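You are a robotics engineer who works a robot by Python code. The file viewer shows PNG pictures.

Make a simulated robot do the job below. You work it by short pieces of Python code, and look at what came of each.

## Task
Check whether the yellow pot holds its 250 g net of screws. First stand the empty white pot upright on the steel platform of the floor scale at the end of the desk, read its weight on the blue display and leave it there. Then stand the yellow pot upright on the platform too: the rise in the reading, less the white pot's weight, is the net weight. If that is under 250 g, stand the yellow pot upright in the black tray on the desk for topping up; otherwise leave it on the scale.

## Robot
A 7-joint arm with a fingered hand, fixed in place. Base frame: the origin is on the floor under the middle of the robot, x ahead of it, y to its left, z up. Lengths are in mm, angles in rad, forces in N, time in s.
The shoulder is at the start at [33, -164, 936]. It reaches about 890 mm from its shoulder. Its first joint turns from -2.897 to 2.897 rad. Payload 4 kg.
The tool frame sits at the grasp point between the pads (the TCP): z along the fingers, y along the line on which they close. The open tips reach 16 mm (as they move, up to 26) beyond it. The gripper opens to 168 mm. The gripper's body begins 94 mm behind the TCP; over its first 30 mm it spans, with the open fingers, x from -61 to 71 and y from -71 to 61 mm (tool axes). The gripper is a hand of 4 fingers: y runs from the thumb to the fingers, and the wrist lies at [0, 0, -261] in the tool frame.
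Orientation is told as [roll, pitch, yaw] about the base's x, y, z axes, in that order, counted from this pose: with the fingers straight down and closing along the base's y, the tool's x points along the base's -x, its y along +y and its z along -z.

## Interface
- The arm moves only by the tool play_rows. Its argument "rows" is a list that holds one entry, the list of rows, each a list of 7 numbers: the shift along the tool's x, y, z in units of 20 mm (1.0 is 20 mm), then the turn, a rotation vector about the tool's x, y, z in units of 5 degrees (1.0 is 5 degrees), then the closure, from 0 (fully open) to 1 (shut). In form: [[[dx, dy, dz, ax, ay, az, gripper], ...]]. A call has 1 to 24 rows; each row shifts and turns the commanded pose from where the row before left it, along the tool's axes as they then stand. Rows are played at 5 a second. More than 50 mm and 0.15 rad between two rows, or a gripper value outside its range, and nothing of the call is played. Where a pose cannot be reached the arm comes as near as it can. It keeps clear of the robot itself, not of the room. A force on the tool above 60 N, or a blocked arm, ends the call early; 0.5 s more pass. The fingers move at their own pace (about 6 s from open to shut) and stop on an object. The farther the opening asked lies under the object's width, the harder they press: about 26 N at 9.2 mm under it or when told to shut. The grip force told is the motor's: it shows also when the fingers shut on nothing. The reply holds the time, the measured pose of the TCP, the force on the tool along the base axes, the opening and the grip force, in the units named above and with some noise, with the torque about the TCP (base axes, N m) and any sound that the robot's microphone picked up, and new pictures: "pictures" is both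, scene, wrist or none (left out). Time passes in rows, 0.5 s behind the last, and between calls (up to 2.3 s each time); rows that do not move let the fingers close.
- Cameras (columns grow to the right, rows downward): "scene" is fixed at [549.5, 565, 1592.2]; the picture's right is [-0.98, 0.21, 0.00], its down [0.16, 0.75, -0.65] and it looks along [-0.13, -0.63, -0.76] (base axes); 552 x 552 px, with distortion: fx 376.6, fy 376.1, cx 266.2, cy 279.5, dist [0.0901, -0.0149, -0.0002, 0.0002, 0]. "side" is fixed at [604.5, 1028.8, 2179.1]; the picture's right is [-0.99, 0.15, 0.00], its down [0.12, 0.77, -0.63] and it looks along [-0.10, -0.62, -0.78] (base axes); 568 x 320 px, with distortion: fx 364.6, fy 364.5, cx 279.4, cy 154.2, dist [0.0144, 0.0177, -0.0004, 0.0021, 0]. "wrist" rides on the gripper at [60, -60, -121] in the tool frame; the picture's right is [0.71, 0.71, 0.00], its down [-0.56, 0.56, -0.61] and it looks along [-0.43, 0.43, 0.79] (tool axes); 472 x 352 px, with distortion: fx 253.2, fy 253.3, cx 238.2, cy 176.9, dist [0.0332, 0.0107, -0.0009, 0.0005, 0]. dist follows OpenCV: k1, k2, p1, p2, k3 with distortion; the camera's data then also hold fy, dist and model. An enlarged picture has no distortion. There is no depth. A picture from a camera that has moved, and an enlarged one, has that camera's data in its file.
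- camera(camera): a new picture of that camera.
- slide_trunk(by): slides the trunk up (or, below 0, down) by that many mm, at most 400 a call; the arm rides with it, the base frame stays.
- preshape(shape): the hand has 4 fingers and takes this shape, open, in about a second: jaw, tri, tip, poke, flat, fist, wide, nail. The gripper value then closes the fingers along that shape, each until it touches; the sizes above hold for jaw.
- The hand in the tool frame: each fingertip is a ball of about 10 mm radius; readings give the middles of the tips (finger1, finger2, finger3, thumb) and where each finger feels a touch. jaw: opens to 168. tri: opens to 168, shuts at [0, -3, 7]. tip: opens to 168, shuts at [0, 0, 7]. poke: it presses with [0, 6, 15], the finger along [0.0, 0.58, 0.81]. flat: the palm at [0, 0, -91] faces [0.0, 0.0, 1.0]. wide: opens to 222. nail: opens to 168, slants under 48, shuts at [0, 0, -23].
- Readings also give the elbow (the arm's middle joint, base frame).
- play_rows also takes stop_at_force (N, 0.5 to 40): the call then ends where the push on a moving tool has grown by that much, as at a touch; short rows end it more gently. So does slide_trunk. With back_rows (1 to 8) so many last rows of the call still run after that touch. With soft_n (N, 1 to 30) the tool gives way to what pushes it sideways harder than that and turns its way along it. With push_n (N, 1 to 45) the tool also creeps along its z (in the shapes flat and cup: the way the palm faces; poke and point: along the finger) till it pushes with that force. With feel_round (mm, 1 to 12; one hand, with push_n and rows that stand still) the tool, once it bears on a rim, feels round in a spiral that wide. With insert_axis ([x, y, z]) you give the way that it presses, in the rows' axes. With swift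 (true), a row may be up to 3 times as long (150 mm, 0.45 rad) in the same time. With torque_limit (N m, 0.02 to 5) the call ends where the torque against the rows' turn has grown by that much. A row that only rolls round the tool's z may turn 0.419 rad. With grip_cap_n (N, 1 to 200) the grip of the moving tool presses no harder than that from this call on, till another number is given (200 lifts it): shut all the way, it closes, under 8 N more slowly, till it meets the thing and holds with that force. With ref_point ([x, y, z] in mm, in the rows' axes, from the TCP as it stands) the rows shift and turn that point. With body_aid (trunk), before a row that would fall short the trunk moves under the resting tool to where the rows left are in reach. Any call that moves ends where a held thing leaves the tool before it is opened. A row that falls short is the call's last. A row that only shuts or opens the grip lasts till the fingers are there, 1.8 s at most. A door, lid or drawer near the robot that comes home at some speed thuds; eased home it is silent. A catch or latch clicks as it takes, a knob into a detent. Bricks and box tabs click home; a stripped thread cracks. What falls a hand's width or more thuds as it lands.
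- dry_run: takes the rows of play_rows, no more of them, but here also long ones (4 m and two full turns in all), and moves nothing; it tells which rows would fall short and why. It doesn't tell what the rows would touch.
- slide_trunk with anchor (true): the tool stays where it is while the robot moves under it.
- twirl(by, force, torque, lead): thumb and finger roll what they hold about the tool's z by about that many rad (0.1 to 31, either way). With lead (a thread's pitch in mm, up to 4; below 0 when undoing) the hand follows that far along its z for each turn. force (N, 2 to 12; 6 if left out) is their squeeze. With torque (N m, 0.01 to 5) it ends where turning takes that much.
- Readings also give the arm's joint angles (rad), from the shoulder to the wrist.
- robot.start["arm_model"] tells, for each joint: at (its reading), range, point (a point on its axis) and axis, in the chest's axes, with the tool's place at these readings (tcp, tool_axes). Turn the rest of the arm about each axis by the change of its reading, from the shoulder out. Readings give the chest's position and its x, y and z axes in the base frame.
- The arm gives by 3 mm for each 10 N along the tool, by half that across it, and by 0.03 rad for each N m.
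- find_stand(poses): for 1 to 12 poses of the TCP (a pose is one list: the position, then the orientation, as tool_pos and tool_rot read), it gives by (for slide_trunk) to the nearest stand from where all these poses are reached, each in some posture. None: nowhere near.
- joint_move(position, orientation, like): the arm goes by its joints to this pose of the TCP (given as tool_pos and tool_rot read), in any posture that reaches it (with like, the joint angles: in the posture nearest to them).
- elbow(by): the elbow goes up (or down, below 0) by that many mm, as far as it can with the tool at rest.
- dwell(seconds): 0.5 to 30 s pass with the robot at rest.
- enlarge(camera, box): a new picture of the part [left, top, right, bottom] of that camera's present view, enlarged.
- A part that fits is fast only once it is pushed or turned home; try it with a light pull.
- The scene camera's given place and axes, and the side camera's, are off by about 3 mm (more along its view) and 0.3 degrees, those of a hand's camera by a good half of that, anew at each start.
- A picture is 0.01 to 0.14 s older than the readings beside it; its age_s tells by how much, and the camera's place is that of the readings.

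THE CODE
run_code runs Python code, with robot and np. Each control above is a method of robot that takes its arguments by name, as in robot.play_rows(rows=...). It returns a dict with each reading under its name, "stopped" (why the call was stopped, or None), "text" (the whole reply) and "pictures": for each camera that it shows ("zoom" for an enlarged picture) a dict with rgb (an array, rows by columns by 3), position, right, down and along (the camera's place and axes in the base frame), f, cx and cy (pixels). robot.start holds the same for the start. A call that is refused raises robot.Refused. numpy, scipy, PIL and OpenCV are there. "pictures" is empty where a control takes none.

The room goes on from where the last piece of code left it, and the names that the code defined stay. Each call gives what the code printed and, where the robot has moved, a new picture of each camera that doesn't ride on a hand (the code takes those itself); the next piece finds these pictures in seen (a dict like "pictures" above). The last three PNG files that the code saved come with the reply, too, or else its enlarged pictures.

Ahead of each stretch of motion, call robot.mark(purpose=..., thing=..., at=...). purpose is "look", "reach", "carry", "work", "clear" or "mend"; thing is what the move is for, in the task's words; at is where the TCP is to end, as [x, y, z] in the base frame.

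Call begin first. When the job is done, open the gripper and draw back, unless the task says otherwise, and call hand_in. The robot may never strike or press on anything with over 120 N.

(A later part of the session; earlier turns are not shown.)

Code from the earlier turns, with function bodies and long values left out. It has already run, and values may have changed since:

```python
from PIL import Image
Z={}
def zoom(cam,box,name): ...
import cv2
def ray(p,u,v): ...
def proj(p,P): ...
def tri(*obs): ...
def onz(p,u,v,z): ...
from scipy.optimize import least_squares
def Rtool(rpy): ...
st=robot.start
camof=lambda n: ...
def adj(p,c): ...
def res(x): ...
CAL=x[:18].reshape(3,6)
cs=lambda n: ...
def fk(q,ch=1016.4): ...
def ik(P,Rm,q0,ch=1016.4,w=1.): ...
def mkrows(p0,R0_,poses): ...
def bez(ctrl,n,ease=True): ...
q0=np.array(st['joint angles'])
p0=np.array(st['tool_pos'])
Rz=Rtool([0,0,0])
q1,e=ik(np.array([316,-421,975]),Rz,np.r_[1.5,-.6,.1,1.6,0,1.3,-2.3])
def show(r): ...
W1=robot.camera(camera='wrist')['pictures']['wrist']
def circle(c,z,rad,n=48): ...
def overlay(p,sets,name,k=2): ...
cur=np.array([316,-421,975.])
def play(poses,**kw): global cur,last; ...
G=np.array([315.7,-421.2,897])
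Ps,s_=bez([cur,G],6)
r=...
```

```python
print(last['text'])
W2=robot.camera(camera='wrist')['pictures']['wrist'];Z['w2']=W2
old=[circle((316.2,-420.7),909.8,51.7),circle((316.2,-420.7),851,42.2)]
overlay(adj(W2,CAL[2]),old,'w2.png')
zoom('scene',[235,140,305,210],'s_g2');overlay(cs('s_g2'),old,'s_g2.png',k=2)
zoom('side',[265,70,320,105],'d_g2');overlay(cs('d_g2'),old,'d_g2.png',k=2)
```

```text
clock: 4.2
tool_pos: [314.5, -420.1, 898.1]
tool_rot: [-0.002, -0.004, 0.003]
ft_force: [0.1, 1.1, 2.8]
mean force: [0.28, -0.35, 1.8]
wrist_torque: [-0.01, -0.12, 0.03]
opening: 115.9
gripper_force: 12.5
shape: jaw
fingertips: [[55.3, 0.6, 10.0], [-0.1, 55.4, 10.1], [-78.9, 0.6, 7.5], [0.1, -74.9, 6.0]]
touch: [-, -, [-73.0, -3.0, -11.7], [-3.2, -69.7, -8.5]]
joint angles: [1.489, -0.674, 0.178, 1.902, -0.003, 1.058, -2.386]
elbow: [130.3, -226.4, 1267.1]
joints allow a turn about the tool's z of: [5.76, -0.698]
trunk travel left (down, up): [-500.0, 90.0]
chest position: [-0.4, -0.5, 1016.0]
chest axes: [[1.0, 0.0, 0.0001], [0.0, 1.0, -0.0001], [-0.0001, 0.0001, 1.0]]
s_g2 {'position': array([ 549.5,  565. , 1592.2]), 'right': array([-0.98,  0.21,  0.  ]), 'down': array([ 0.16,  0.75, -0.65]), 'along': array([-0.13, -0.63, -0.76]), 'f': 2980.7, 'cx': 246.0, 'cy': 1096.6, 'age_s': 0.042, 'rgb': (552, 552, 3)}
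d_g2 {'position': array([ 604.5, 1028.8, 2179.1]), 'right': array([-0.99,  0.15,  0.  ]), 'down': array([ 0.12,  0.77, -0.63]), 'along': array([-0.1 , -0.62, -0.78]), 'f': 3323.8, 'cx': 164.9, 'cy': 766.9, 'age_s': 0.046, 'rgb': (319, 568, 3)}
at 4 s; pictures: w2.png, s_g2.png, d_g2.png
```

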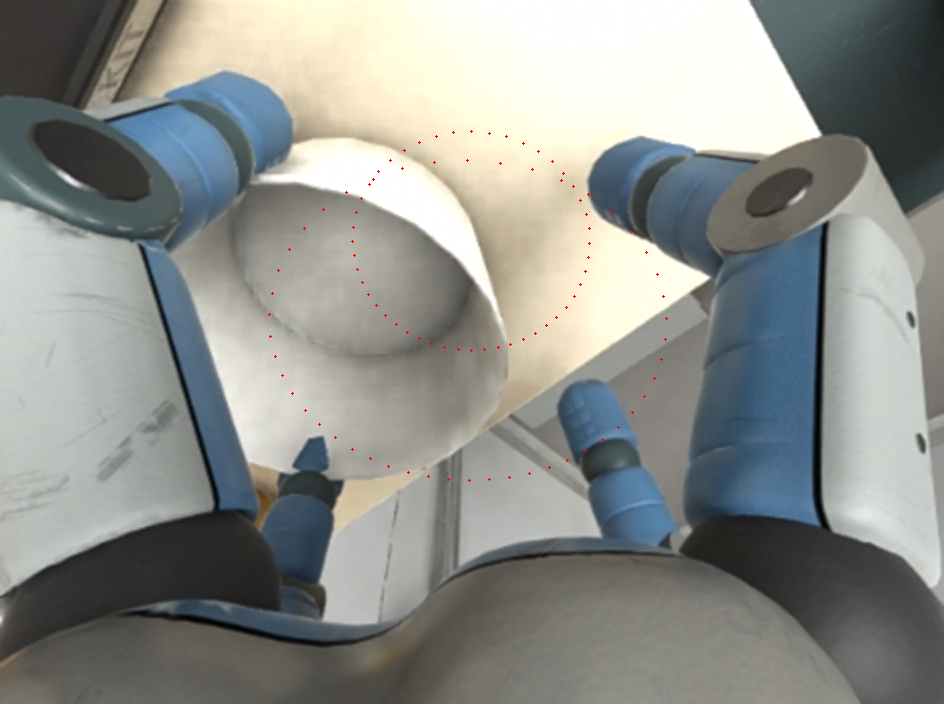

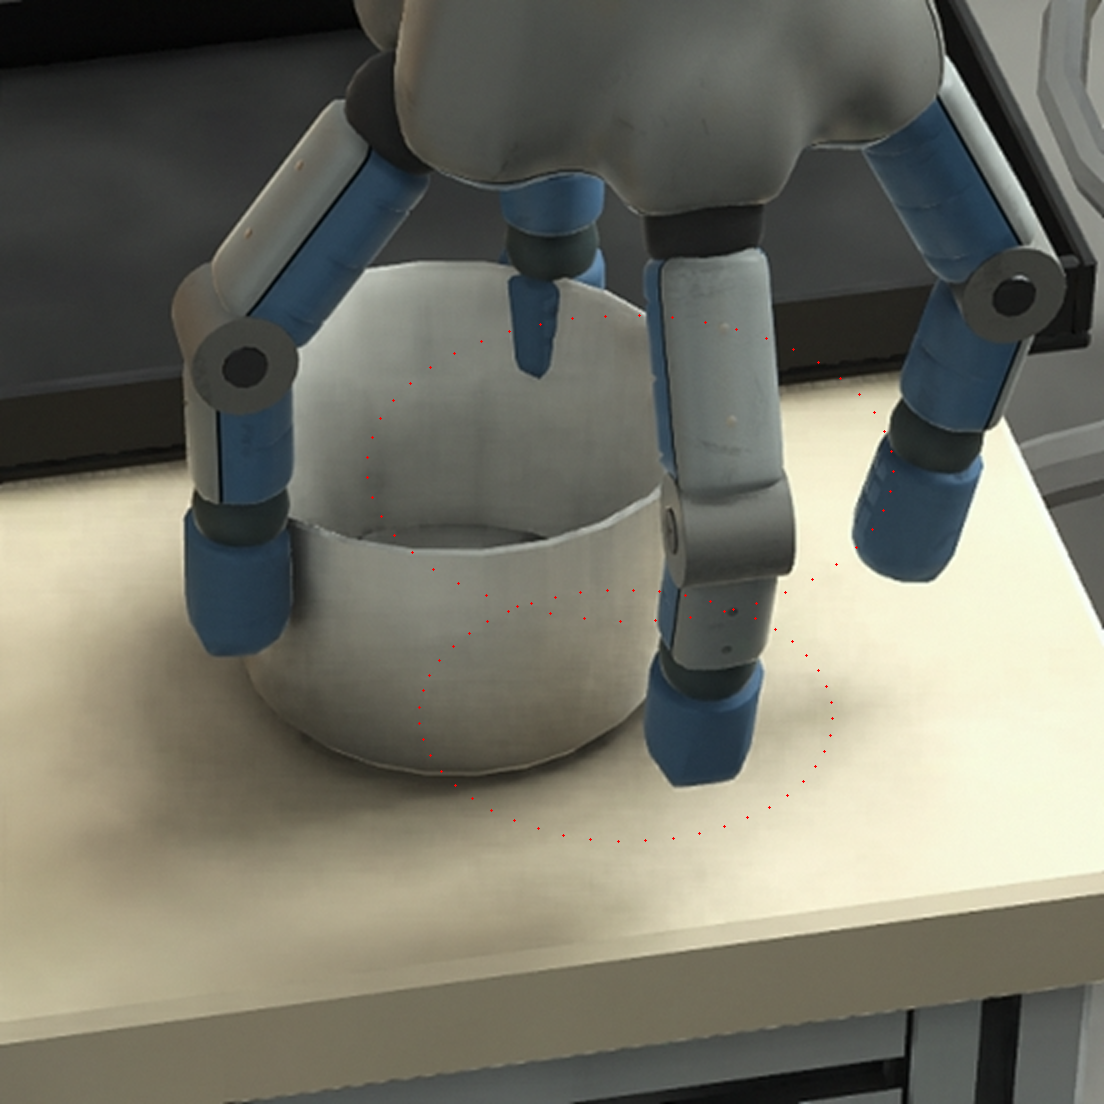

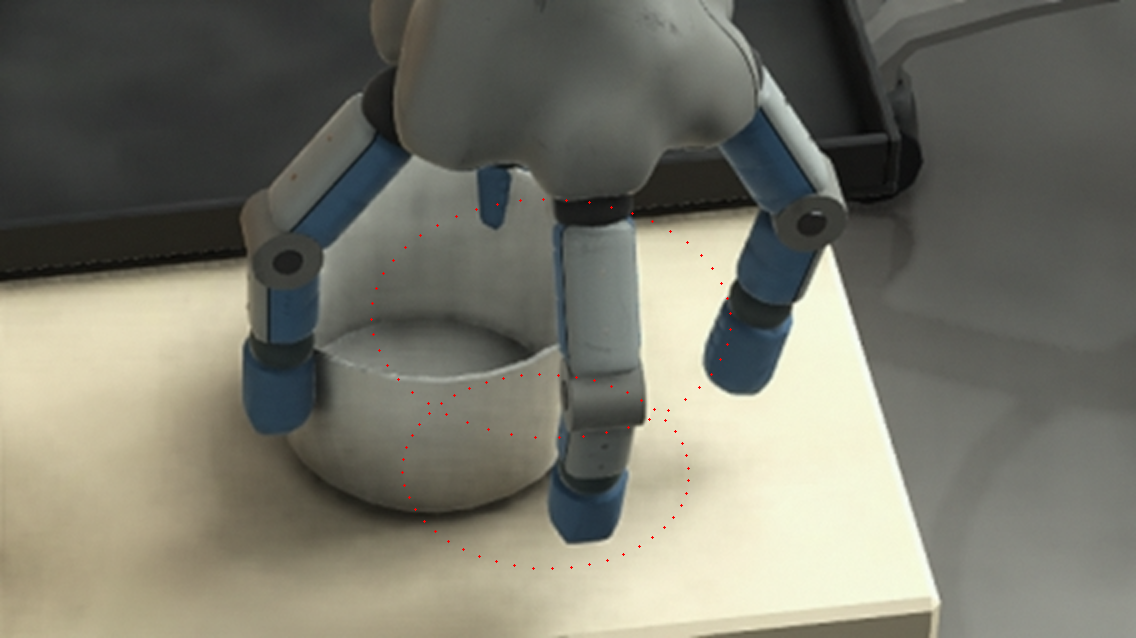

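```python
robot.mark(purpose='mend',thing='white pot',at=G.tolist())
r=play([(G,0.03)])
W3=robot.camera(camera='wrist')['pictures']['wrist'];Z['w3']=W3
guess=[circle((343,-448),909.8,51.7),circle((343,-448),851,42.2)]
overlay(adj(W3,CAL[2]),guess,'w3.png')
zoom('scene',[235,140,305,210],'s_g3');overlay(cs('s_g3'),guess,'s_g3.png',k=2)
```

```text
{'stopped': None, 'clock': 5.6, 'tool_pos': [314.1, -420.9, 896.9], 'tool_rot': [0.0, 0.0, 0.003], 'ft_force': [0.9, 0.3, 0.2], 'mean force': [-0.09, 0.05, 0.65], 'wrist_torque': [0.01, 0.03, 0.0], 'opening': 164.9, 'gripper_force': 0.1, 'shape': 'jaw', 'fingertips': [[91.1, 0.6, 6.9], [-0.7, 91.4, 6.6], [-93.2, -0.3, 6.6], [0.1, -90.7, 7.2]], 'joint angles': [1.487, -0.674, 0.182, 1.899, 0.002, 1.059, -2.388], 'elbow': [133.3, -227.0, 1267.5], "joints allow a turn about the tool's z of": [5.76, -0.698], 'trunk travel left (down, up)': [-500.0, 90.0], 'chest position': [-0.3, -0.6, 1016.0]}
s_g3 {'position': array([ 549.5,  565. , 1592.2]), 'right': array([-0.98,  0.21,  0.  ]), 'down': array([ 0.16,  0.75, -0.65]), 'along': array([-0.13, -0.63, -0.76]), 'f': 2980.7, 'cx': 246.0, 'cy': 1096.6, 'age_s': 0.028, 'rgb': (552, 552, 3)}
at 6 s; pictures: scene, side, w3.png, s_g3.png
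```

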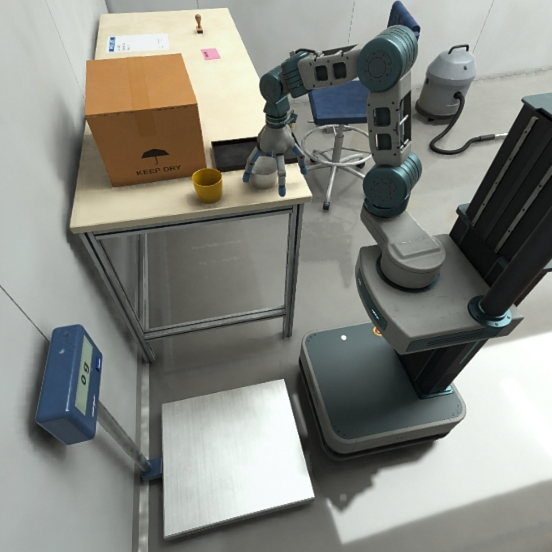

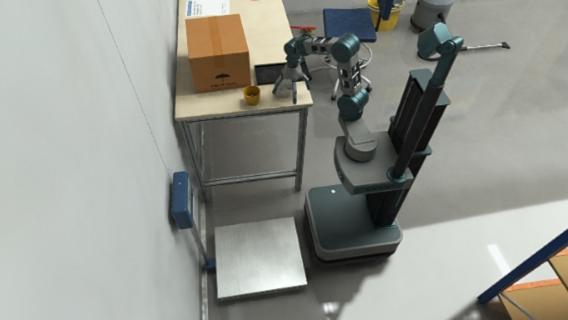

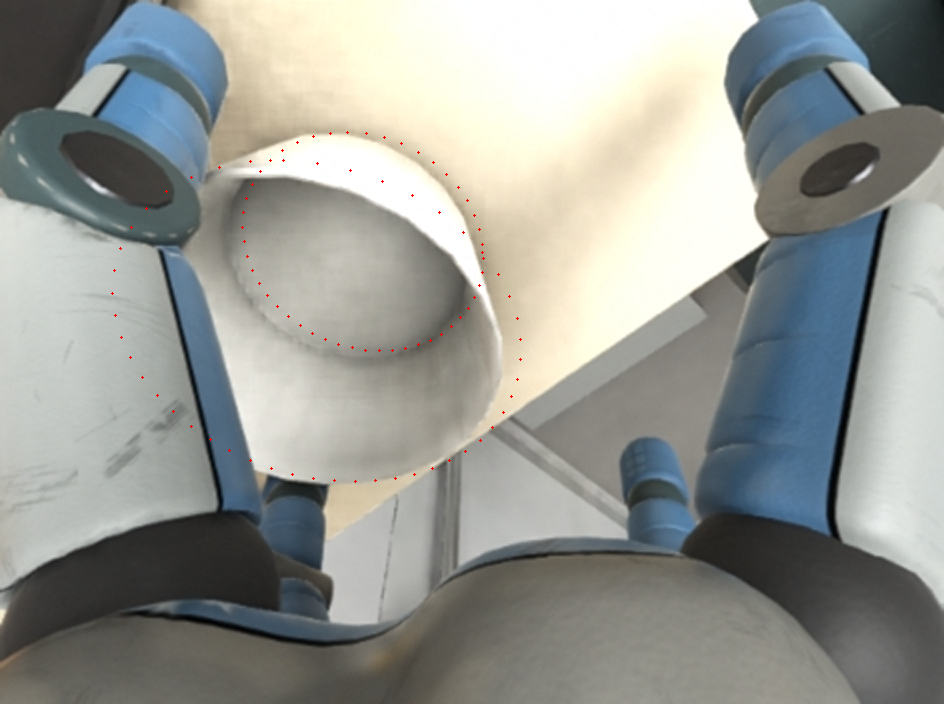

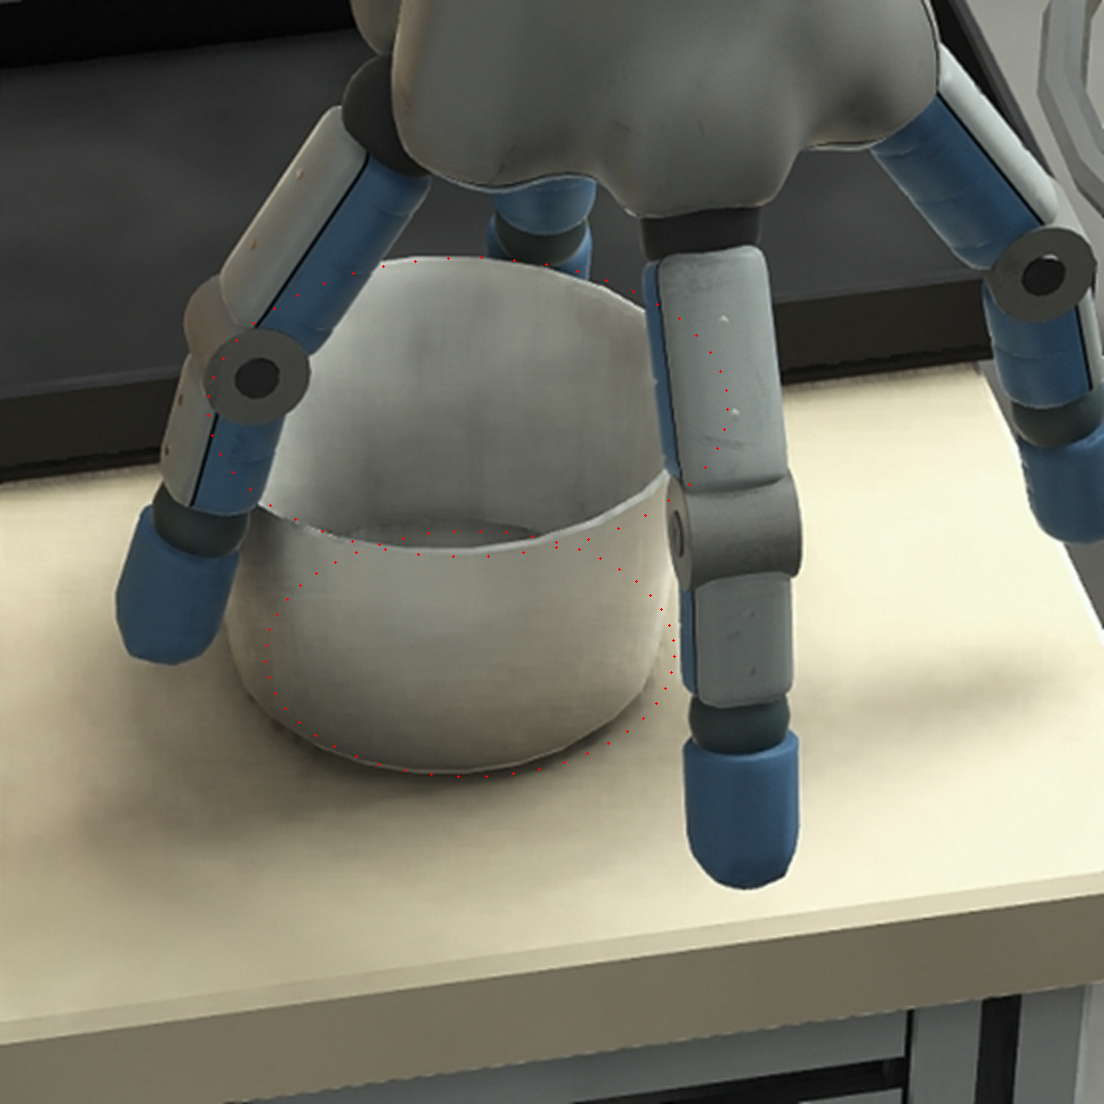

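```python
def fitc(obs,c0):
    def f(c):
        r=[]
        for n,z,rad,L in obs:
            for u,v in L: r.append(np.linalg.norm(onz2(cs(n),(u+.5)/2-.5,(v+.5)/2-.5,z)[:2]-c)-rad)
        return r
    s=least_squares(f,c0);return s.x,np.array(s.fun)
def onz2(p,u,v,z):
    o,d=ray(p,u,v);return o+d*(z-o[2])/d[2]
c,e=fitc([('s_g3',909.8,51.7,[(383,259),(450,255),(560,270),(640,310),(665,474),(590,524),(450,551),(350,541),(265,506)]),
          ('s_g3',851,42.2,[(260,708),(330,752),(445,774),(560,752),(630,706)]),
          ('w3',909.8,51.7,[(230,169),(320,180),(400,209),(465,265),(503,350),(492,415),(440,463),(360,482),(280,474)])],[347,-449])
print(c,e)
off=np.array(last['tool_pos'])-cur;print(off)
G=np.array([c[0]-off[0],c[1]-off[1],895.])
robot.mark(purpose='mend',thing='white pot',at=G.tolist())
Ps,s_=bez([cur,G],4)
r=play([(P,g) for P,g in zip(Ps,[.03,.03,.08,.14])],pictures='wrist')
overlay(adj(r['pictures']['wrist'],CAL[2]),[circle(c,909.8,51.7),circle(c,851,42.2)],'w4.png')
```

```text
[ 347.46 -450.14] [-0.08 -0.25 -0.19 -1.22 -1.03 -0.49 -0.55 -0.73 -1.71  0.9   0.02  0.31  0.11  0.47  0.02 -1.03 -0.34 -0.43  0.1   1.2   0.87 -0.85 -1.6 ]
[-1.6  0.3 -0.1]
{'stopped': None, 'clock': 6.9, 'tool_pos': [348.0, -449.7, 894.2], 'tool_rot': [0.0, 0.0, 0.003], 'ft_force': [-0.4, -0.1, -0.8], 'wrist_torque': [0.0, 0.03, 0.0], 'opening': 149.3, 'gripper_force': 4.6, 'shape': 'jaw', 'fingertips': [[82.2, -0.2, 7.1], [-0.2, 83.3, 6.4], [-83.2, -0.1, 7.2], [-0.1, -82.2, 6.6]], 'joint angles': [1.426, -0.604, 0.325, 1.714, 0.0, 1.105, -2.396], 'elbow': [165.4, -251.4, 1254.0], "joints allow a turn about the tool's z of": [5.76, -0.698], 'trunk travel left (down, up)': [-500.0, 90.0], 'chest position': [-0.3, -0.6, 1016.0]}
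at 7 s; pictures: scene, side, w4.png
```

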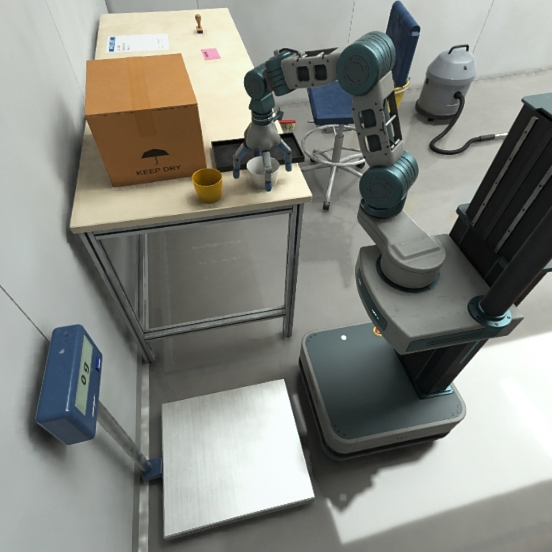

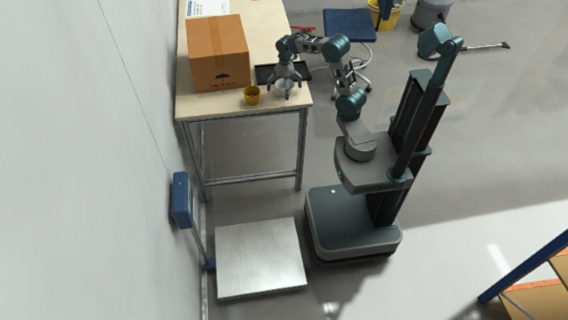

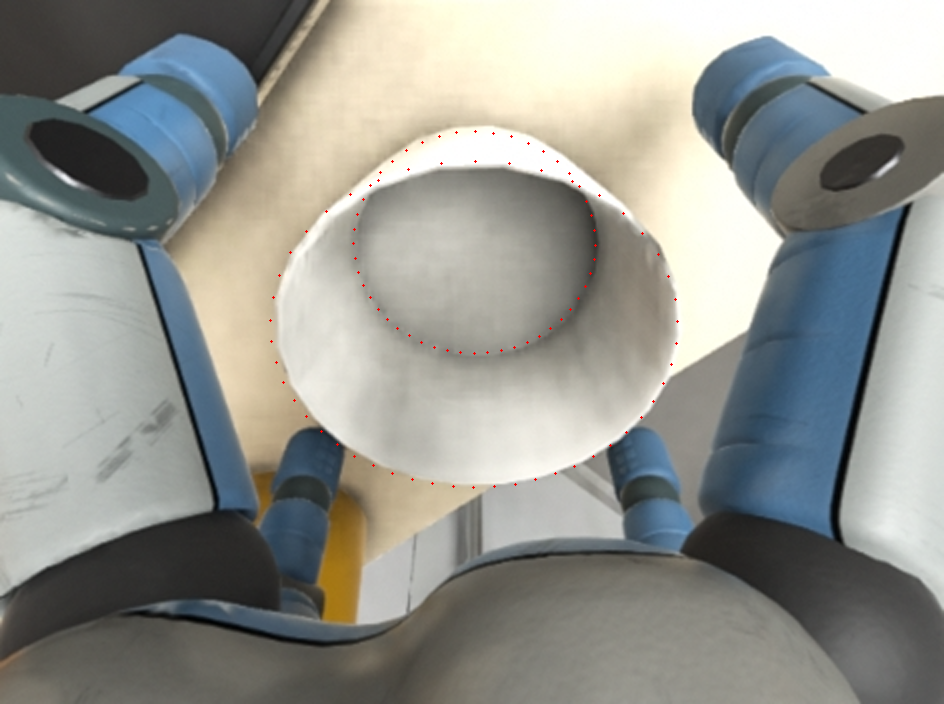

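```python
robot.mark(purpose='reach',thing='white pot',at=G.tolist())
r=play([(G,1.),(G,1.)],grip_cap_n=14,pictures='wrist')
overlay(adj(r['pictures']['wrist'],CAL[2]),[circle(c,909.8,51.7),circle(c,851,42.2)],'w4.png')
zoom('scene',[230,135,300,205],'s_g4')
```

```text
{'stopped': None, 'clock': 10.2, 'tool_pos': [348.0, -449.5, 894.1], 'tool_rot': [0.0, 0.0, 0.003], 'ft_force': [-0.8, 0.1, -0.4], 'mean force': [0.06, -0.01, -0.09], 'wrist_torque': [0.0, -0.02, -0.01], 'opening': 88.0, 'gripper_force': 14.4, 'shape': 'jaw', 'fingertips': [[55.5, 0.6, 5.1], [-0.3, 57.5, 6.0], [-53.2, -0.2, 6.0], [-0.4, -51.8, 5.6]], 'touch': [[48.2, 0.0, 5.4], [0.7, 51.1, 5.2], [-46.1, -0.5, 5.0], [-1.0, -45.8, 4.9]], 'joint angles': [1.428, -0.606, 0.323, 1.716, 0.002, 1.101, -2.396], 'elbow': [165.4, -251.4, 1254.0], "joints allow a turn about the tool's z of": [5.76, -0.698], 'trunk travel left (down, up)': [-500.0, 90.0], 'chest position': [-0.3, -0.6, 1016.0]}
s_g4 {'position': array([ 549.5,  565. , 1592.2]), 'right': array([-0.98,  0.21,  0.  ]), 'down': array([ 0.16,  0.75, -0.65]), 'along': array([-0.13, -0.63, -0.76]), 'f': 2980.7, 'cx': 285.4, 'cy': 1135.0, 'age_s': 0.035, 'rgb': (552, 552, 3)}
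at 10 s; pictures: scene, side, w4.png, s_g4.png
```

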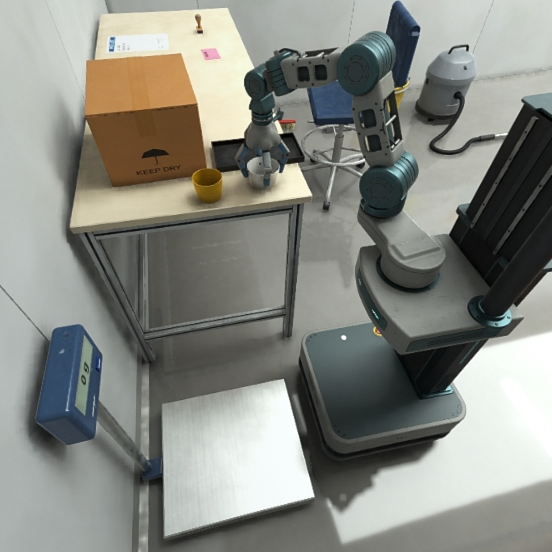

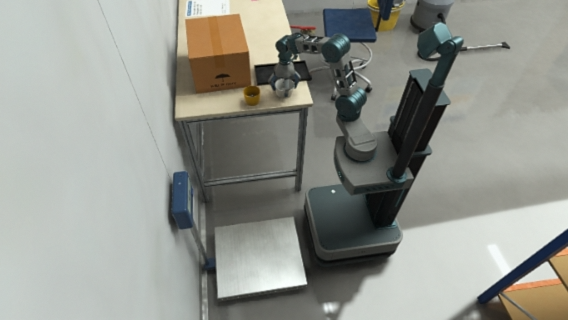

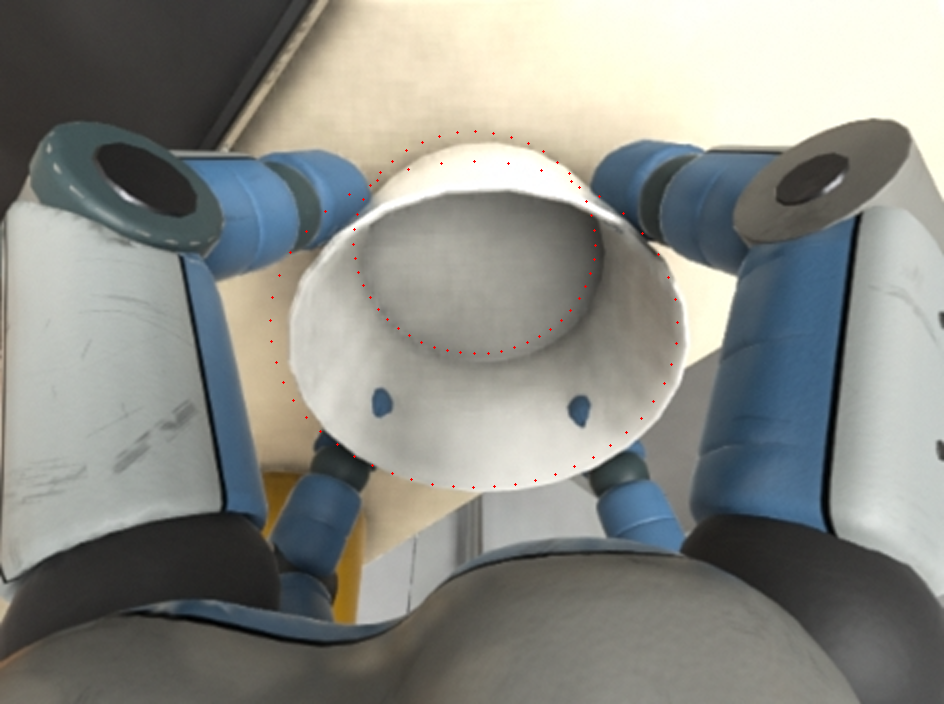

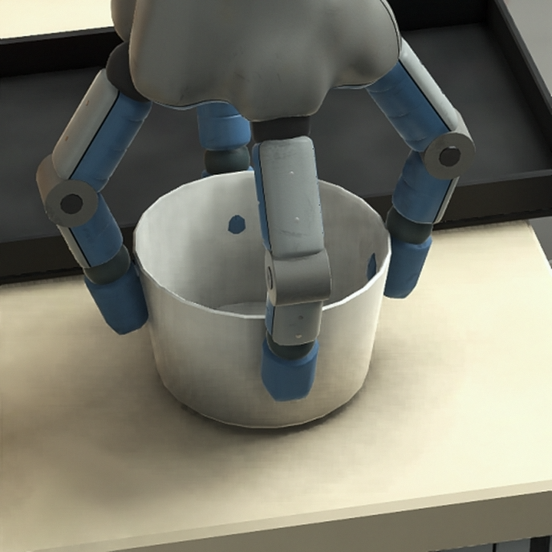

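```python
def path(ctrl,vmax=46,acc=10):
    from math import comb
    C=np.array(ctrl,float);m=len(C)-1;t=np.linspace(0,1,1500)
    B=sum(comb(m,i)*((1-t)**(m-i)*t**i)[:,None]*C[i] for i in range(m+1))
    L=np.r_[0,np.cumsum(np.linalg.norm(np.diff(B,axis=0),axis=1))]
    for n in range(2,200):
        i=np.arange(n);v=np.minimum(vmax,acc*np.minimum(i+1,n-i)).astype(float)
        if v.sum()>=L[-1]:break
    s=np.cumsum(v)/v.sum()*L[-1]
    return np.stack([np.interp(s,L,B[:,k]) for k in range(3)],1)
WP=np.array([560,190.])
Ps=path([cur,cur+[0,0,130],[370,-250,1000],[*WP,860],[*WP,590]],vmax=48,acc=11)
print(len(Ps));print(Ps[:10])
d=robot.dry_run(rows=[mkrows(cur,Rz,[(P,Rz,1.) for P in Ps])]);print(d['text'])
if d['text'].startswith('every'):
    robot.mark(purpose='carry',thing='white pot',at=[560,190,116])
    r=play([(P,1.) for P in Ps])
    if not r['stopped'] and all(t is not None for t in r.get('touch',[None])):
        z0=r['chest position'][2]
        r=robot.slide_trunk(by=-400);show(r);last=r
        cur=cur+[0,0,r['chest position'][2]-z0]
    Z['w5']=robot.camera(camera='wrist')['pictures']['wrist']
    PL=np.array([[336.1,-120.6,72.5],[337.7,322.4,72.5],[847.5,321.3,72.5],[847.5,-121.9,72.5]])
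    edge=np.vstack([np.linspace(PL[i],PL[(i+1)%4],30) for i in (1,2)])
    overlay(cs('w5'),[edge],'w5.png')
```

```text
22
[[ 349.13 -449.86  905.92]
 [ 349.88 -444.46  927.01]
 [ 353.46 -424.1   951.96]
 [ 362.06 -384.55  967.68]
 [ 373.67 -338.47  971.12]
 [ 386.39 -292.65  967.34]
 [ 399.79 -247.59  959.17]
 [ 413.66 -203.36  947.82]
 [ 427.86 -159.98  933.89]
 [ 442.29 -117.49  917.65]]
every row is in reach
fingertips at the last pose, as now bent (base frame): [[505.0, 190.0, 584.0], [560.0, 247.0, 584.0], [613.0, 190.0, 584.0], [560.0, 138.0, 584.0]]
{'stopped': None, 'clock': 15.1, 'tool_pos': [557.6, 190.8, 589.2], 'tool_rot': [-0.001, 0.0, 0.003], 'ft_force': [1.4, 0.0, -0.9], 'wrist_torque': [-0.01, 0.0, 0.0], 'opening': 88.0, 'gripper_force': 13.9, 'shape': 'jaw', 'fingertips': [[55.5, 0.6, 5.1], [-0.3, 57.5, 6.0], [-53.2, -0.2, 6.0], [-0.4, -51.8, 5.6]], 'touch': [[47.5, 0.6, 6.2], [1.5, 51.1, 5.7], [-46.5, -1.3, 5.6], [-0.5, -44.3, 5.1]], 'joint angles': [0.244, -0.845, 1.14, 1.557, 0.0, 0.447, -0.974], 'elbow': [430.3, 102.9, 1093.6], "joints allow a turn about the tool's z of": [4.189, -2.094], 'trunk travel left (down, up)': [-500.0, 90.0], 'chest position': [-0.3, -0.4, 1016.7]}
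{'stopped': None, 'clock': 20.6, 'tool_pos': [558.6, 189.9, 189.6], 'tool_rot': [0.0, 0.0, 0.003], 'ft_force': [0.2, 0.3, 0.9], 'wrist_torque': [-0.01, -0.02, 0.02], 'opening': 88.0, 'gripper_force': 14.0, 'shape': 'jaw', 'fingertips': [[55.5, 0.6, 5.1], [-0.3, 57.5, 6.0], [-52.1, 0.1, 5.7], [-0.4, -51.8, 5.6]], 'touch': [[48.4, 0.9, 5.9], [1.6, 50.6, 5.6], [-46.1, -1.7, 5.4], [-1.0, -44.7, 5.2]], 'joint angles': [0.267, -0.873, 1.143, 1.546, 0.0, 0.452, -0.969], 'elbow': [428.9, 100.0, 694.5], 'trunk travel left (down, up)': [-100.0, 490.0], 'chest position': [0.4, -0.5, 616.5]}
at 21 s; pictures: scene, side, w5.png
```

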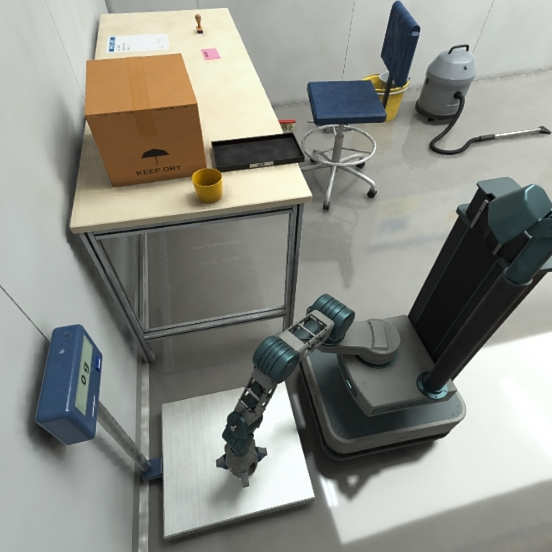

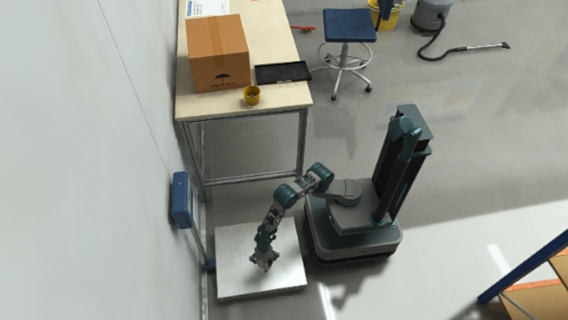

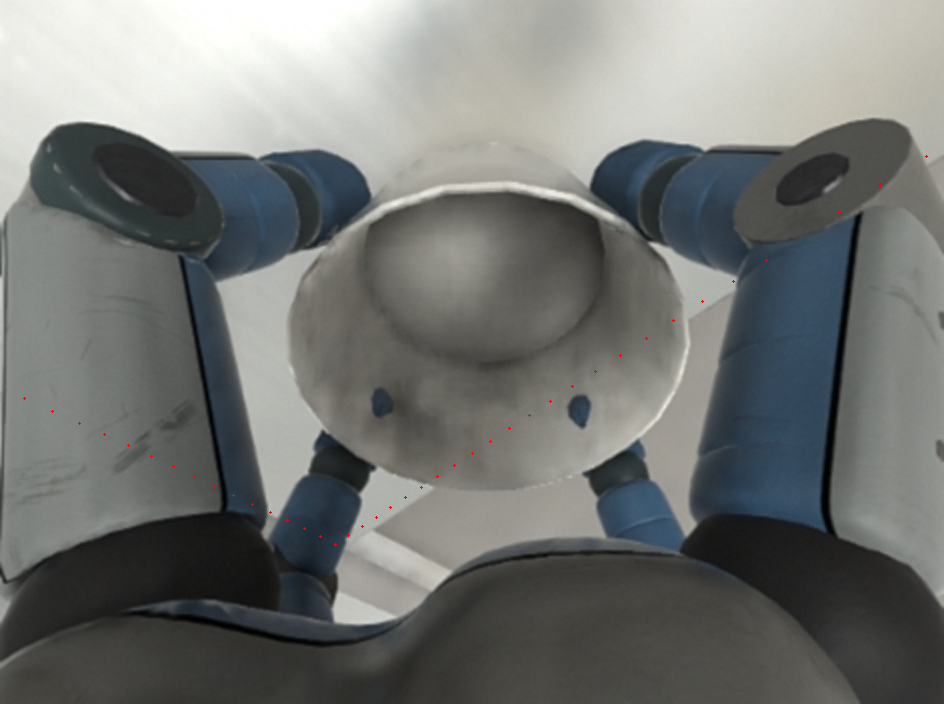

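```python
r=play([([*WP,z],1.) for z in (180,163,148,138)])
if not r['stopped']:
    r=play([([*WP,z],1.) for z in np.arange(135,101,-3.)],stop_at_force=3)
zoom('scene',[55,335,125,405],'disp')
```

```text
{'stopped': None, 'clock': 21.9, 'tool_pos': [558.9, 190.6, 136.7], 'tool_rot': [-0.001, 0.001, 0.003], 'ft_force': [-0.7, 0.7, -0.8], 'wrist_torque': [0.03, 0.02, -0.01], 'opening': 88.0, 'gripper_force': 14.0, 'shape': 'jaw', 'fingertips': [[55.5, 0.6, 5.1], [-0.3, 57.5, 6.0], [-52.1, 0.1, 5.7], [-0.4, -51.8, 5.6]], 'touch': [[47.6, -0.1, 4.9], [0.8, 50.2, 5.0], [-46.4, -1.6, 4.8], [-1.1, -44.8, 5.5]], 'joint angles': [0.222, -0.815, 1.314, 1.433, 0.0, 0.396, -0.981], 'elbow': [440.0, 109.5, 647.1], "joints allow a turn about the tool's z of": [4.189, -2.094], 'trunk travel left (down, up)': [-100.0, 490.0], 'chest position': [0.4, -0.4, 616.4]}
{'stopped': "stopped in row 7: the force on the tool changed by as much as was asked; the commanded pose now lies on the row's line, as far along as the tool got", 'clock': 23.7, 'tool_pos': [559.1, 189.5, 124.2], 'tool_rot': [0.0, 0.0, 0.003], 'ft_force': [-0.4, 0.8, 0.9], 'wrist_torque': [0.02, 0.02, 0.0], 'opening': 88.0, 'gripper_force': 13.9, 'shape': 'jaw', 'fingertips': [[55.5, 0.6, 5.1], [-0.3, 57.5, 6.0], [-53.3, -0.6, 5.9], [-0.4, -51.8, 5.6]], 'touch': [[48.1, 1.0, 4.7], [1.0, 49.5, 5.6], [-45.5, -1.2, 4.2], [-0.8, -44.4, 5.0]], 'joint angles': [0.209, -0.798, 1.36, 1.398, 0.0, 0.384, -0.986], 'elbow': [440.3, 111.7, 635.7], "joints allow a turn about the tool's z of": [4.189, -2.094], 'trunk travel left (down, up)': [-101.0, 489.0], 'chest position': [0.4, -0.5, 616.4], 'stopped in row 7': "the force on the tool changed by as much as was asked; the commanded pose now lies on the row's line, as far along as the tool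 got"}
disp {'position': array([ 549.5,  565. , 1592.2]), 'right': array([-0.98,  0.21,  0.  ]), 'down': array([ 0.16,  0.75, -0.65]), 'along': array([-0.13, -0.63, -0.76]), 'f': 3011.9, 'cx': 1651.7, 'cy': -433.2, 'age_s': 0.042, 'rgb': (552, 552, 3)}
at 24 s; pictures: scene, side, disp.png
```

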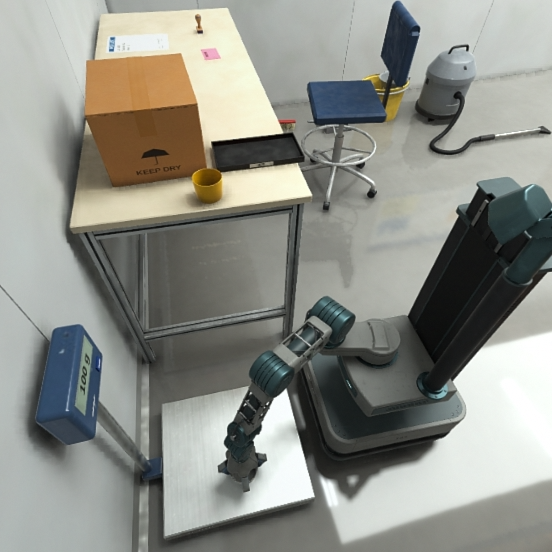

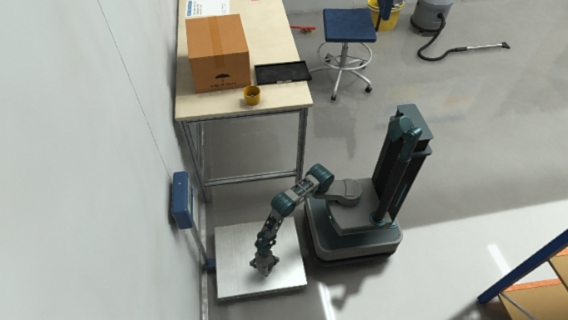

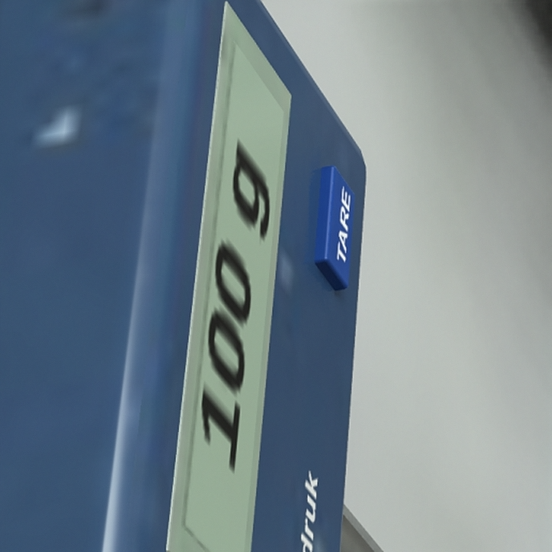

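```python
robot.mark(purpose='clear',thing='white pot',at=[559,190,524])
r=play([(cur,.12)])
if r['opening']>125 and 'touch' not in r:
    z0=r['chest position'][2]
    r=robot.slide_trunk(by=400);show(r);last=r
    cur=cur+[0,0,r['chest position'][2]-z0]
def disp(name):
    p=robot.enlarge(camera='scene',box=[55,335,125,415])['pictures']['zoom']
    Image.fromarray(p['rgb']).rotate(-90,expand=True).save(name+'.png')
disp('disp1')
zoom('scene',[200,440,290,530],'s_wp')
zoom('scene',[178,155,238,215],'s_y2');overlay(cs('s_y2'),[circle((526.1,-413.2),918.3,45),circle((526.1,-413.2),851,39.5)],'s_y2.png',k=1)
```

```text
{'stopped': None, 'clock': 25.0, 'tool_pos': [559.1, 189.3, 124.1], 'tool_rot': [0.0, 0.0, 0.003], 'ft_force': [0.3, 0.2, 0.6], 'mean force': [0.25, 0.08, 0.36], 'wrist_torque': [-0.01, 0.01, -0.01], 'opening': 147.6, 'gripper_force': 0.1, 'shape': 'jaw', 'fingertips': [[82.6, -0.4, 6.9], [-0.5, 84.3, 6.7], [-84.2, 0.8, 7.9], [0.3, -82.7, 6.3]], 'joint angles': [0.209, -0.798, 1.36, 1.398, 0.0, 0.384, -0.986], 'elbow': [440.3, 111.7, 635.7], "joints allow a turn about the tool's z of": [4.189, -2.094], 'trunk travel left (down, up)': [-101.0, 489.0], 'chest position': [0.4, -0.4, 616.4]}
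{'stopped': None, 'clock': 30.1, 'tool_pos': [558.7, 188.7, 521.9], 'tool_rot': [0.0, 0.0, 0.003], 'ft_force': [-0.2, 1.0, 0.4], 'wrist_torque': [-0.01, 0.0, 0.0], 'opening': 148.0, 'gripper_force': 0.0, 'shape': 'jaw', 'fingertips': [[83.9, 0.0, 7.2], [-0.5, 84.3, 6.7], [-84.2, 0.8, 7.9], [0.3, -82.7, 6.3]], 'joint angles': [0.215, -0.803, 1.365, 1.393, 0.0, 0.384, -0.986], 'elbow': [442.2, 112.1, 1035.1], 'trunk travel left (down, up)': [-501.0, 89.0], 'chest position': [-0.2, 0.4, 1018.1]}
s_wp {'position': array([ 549.5,  565. , 1592.2]), 'right': array([-0.98,  0.21,  0.  ]), 'down': array([ 0.16,  0.75, -0.65]), 'along': array([-0.13, -0.63, -0.76]), 'f': 2349.9, 'cx': 406.0, 'cy': -973.2, 'age_s': 0.035, 'rgb': (552, 552, 3)}
s_y2 {'position': array([ 549.5,  565. , 1592.2]), 'right': array([-0.98,  0.21,  0.  ]), 'down': array([ 0.16,  0.75, -0.65]), 'along': array([-0.13, -0.63, -0.76]), 'f': 3486.8, 'cx': 810.8, 'cy': 1144.1, 'age_s': 0.035, 'rgb': (552, 552, 3)}
at 30 s; pictures: scene, side, disp1.png, s_wp.png, s_y2.png
```

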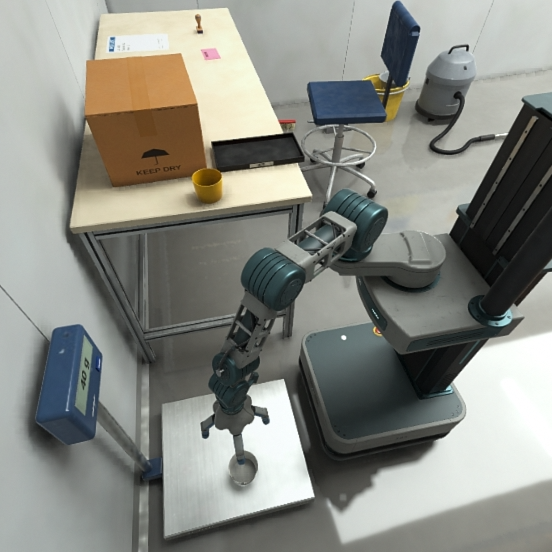

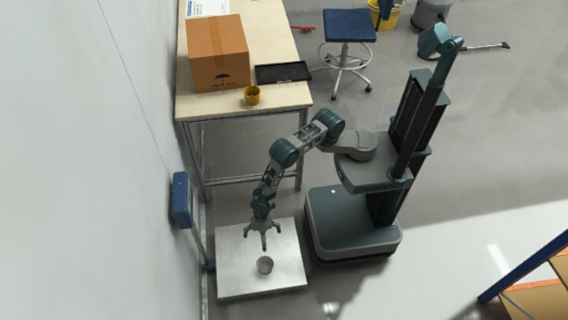

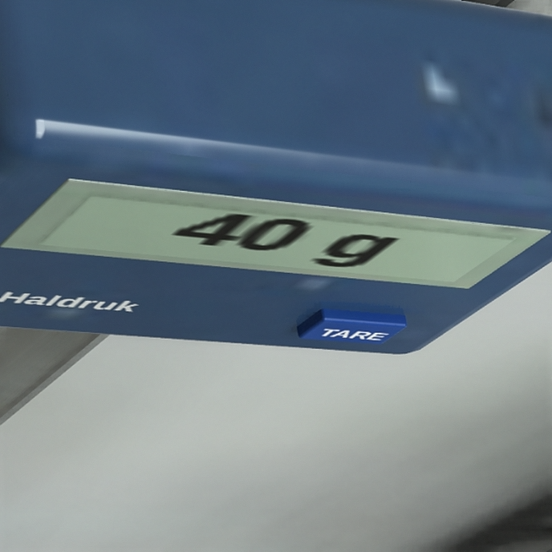

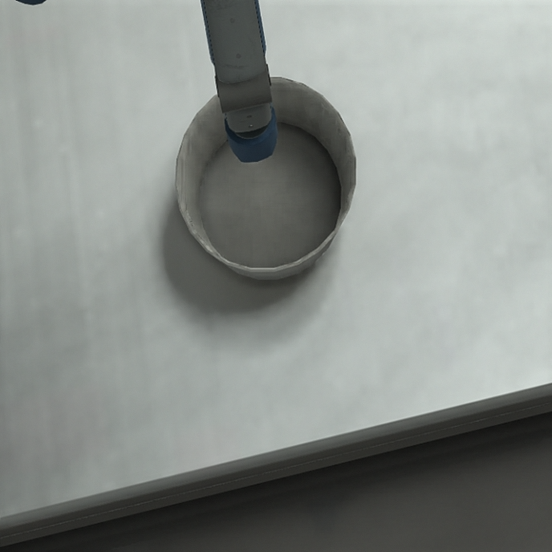

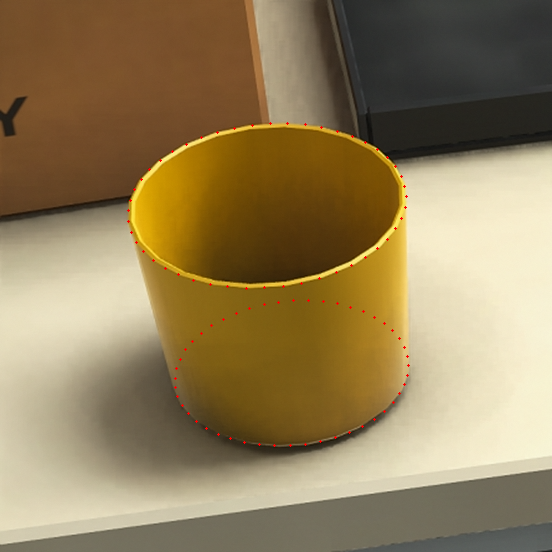

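```python
cur=np.array(last['tool_pos']);yaw=0.
def play(poses,dry=False,**kw):
    global cur,last,yaw
    full=[(p[0],Rtool([0,0,p[2] if len(p)>2 else yaw]),p[1]) for p in poses]
    rows=mkrows(cur,Rtool([0,0,yaw]),full)
    if dry: return robot.dry_run(rows=[rows])['text']
    r=robot.play_rows(rows=[rows],**kw);last=r
    if r['stopped']: cur=np.array(r['tool_pos']);yaw=r['tool_rot'][2]
    else:
        cur=np.array(poses[-1][0],float)
        if len(poses[-1])>2: yaw=poses[-1][2]
    show(r);return r
Y=np.array([526.,-413])
Ps=path([cur,[552,90,760],[540,-110,1040],[*Y,1050],[*Y,965]],vmax=48,acc=12)
n=len(Ps);print(n);print(Ps[-10:])
k=np.clip(np.arange(1,n+1)/(n-4),0,1);k=(1-np.cos(np.pi*k))/2
poses=[(P,.12,-np.pi/4*a) for P,a in zip(Ps,k)]
t=play(poses+[([*Y,900],.12,-np.pi/4)],dry=True);print(t)
if t.startswith('every') and all(P[2]>950 for P in Ps if P[1]<-255):
    robot.mark(purpose='reach',thing='yellow pot',at=[526,-413,900])
    r=play(poses,pictures='wrist');Z['w6']=r['pictures']['wrist']
    overlay(cs('w6'),[circle(Y,918.3,45),circle(Y,851,39.5)],'w6.png')
    disp('disp1b')
```

```text
21
[[ 541.59 -102.22  912.32]
 [ 539.53 -141.07  938.61]
 [ 537.4  -181.87  961.74]
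 [ 535.21 -224.58  981.12]
 [ 532.97 -269.08  995.89]
 [ 530.69 -315.12 1004.62]
 [ 528.42 -361.91 1004.34]
 [ 526.84 -395.13  993.46]
 [ 526.11 -410.73  976.44]
 [ 526.   -413.    965.  ]]
every row is in reach
fingertips at the last pose, as now bent (base frame): [[466.0, -353.0, 894.0], [585.0, -353.0, 894.0], [585.0, -472.0, 894.0], [467.0, -471.0, 895.0]]
{'stopped': None, 'clock': 34.7, 'tool_pos': [522.7, -413.7, 967.3], 'tool_rot': [-0.003, -0.002, -0.781], 'ft_force': [-0.6, -1.0, 1.1], 'wrist_torque': [-0.02, -0.03, 0.02], 'opening': 148.0, 'gripper_force': 0.1, 'shape': 'jaw', 'fingertips': [[83.9, 0.0, 7.2], [-0.5, 84.3, 6.7], [-82.9, -0.6, 7.2], [-0.4, -83.4, 6.4]], 'joint angles': [0.941, -0.291, 0.567, 1.094, 0.014, 1.478, -1.452], 'elbow': [295.3, -236.8, 1217.0], "joints allow a turn about the tool's z of": [5.411, -2.269], 'trunk travel left (down, up)': [-501.0, 89.0], 'chest position': [-0.4, 0.1, 1017.8]}
at 35 s; pictures: scene, side, w6.png, disp1b.png
```

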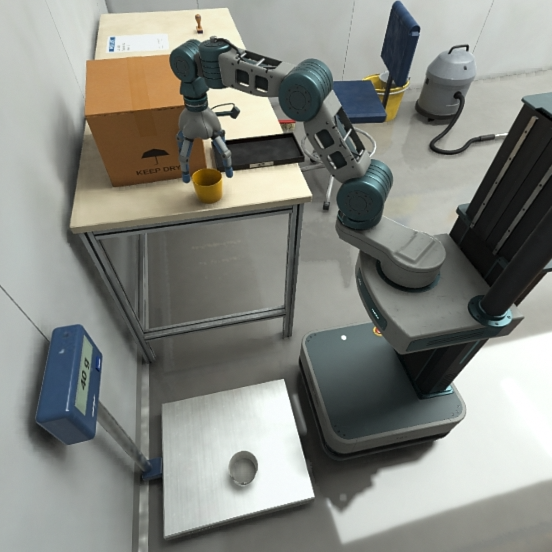

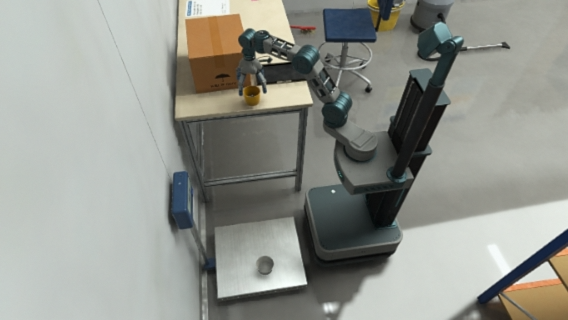

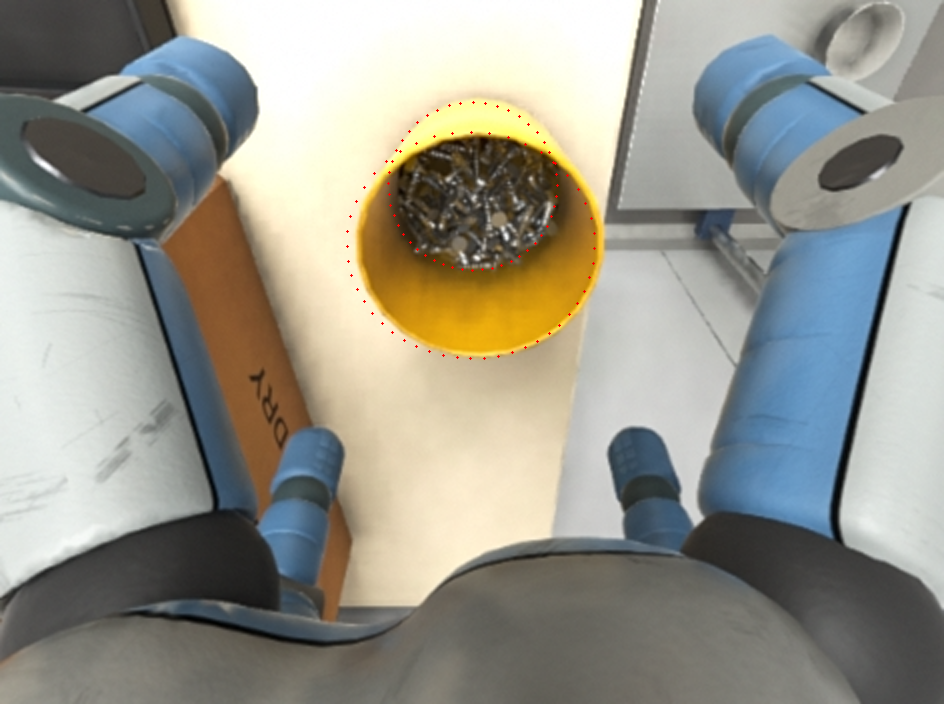

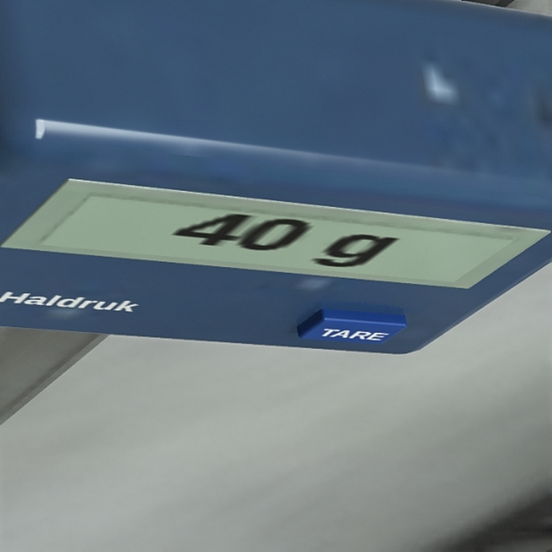

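```python
Y=np.array([525.6,-411.])
G=np.array([528.2,-410.5,897.5])
Ps=path([cur,[G[0],G[1],935],G],vmax=20,acc=8)
r=play([(P,.12+.08*(i+1)/len(Ps)) for i,P in enumerate(Ps)],pictures='wrist');Z['w7']=r['pictures']['wrist']
overlay(cs('w7'),[circle(Y,918.3,45),circle(Y,851,39.5)],'w7.png')
```

```text
{'stopped': None, 'clock': 36.1, 'tool_pos': [525.4, -410.6, 897.5], 'tool_rot': [-0.003, -0.002, -0.781], 'ft_force': [0.3, -0.6, -0.1], 'wrist_torque': [0.0, -0.02, -0.01], 'opening': 133.2, 'gripper_force': 0.0, 'shape': 'jaw', 'fingertips': [[75.3, 0.3, 7.0], [-0.4, 75.6, 7.1], [-76.1, -0.3, 7.9], [0.1, -76.9, 7.7]], 'joint angles': [0.998, -0.377, 0.606, 1.272, 0.005, 1.262, -1.417], 'elbow': [295.6, -242.8, 1212.9], "joints allow a turn about the tool's z of": [4.538, -1.571], 'trunk travel left (down, up)': [-501.0, 89.0], 'chest position': [0.0, 0.8, 1015.9]}
at 36 s; pictures: scene, side, w7.png
```

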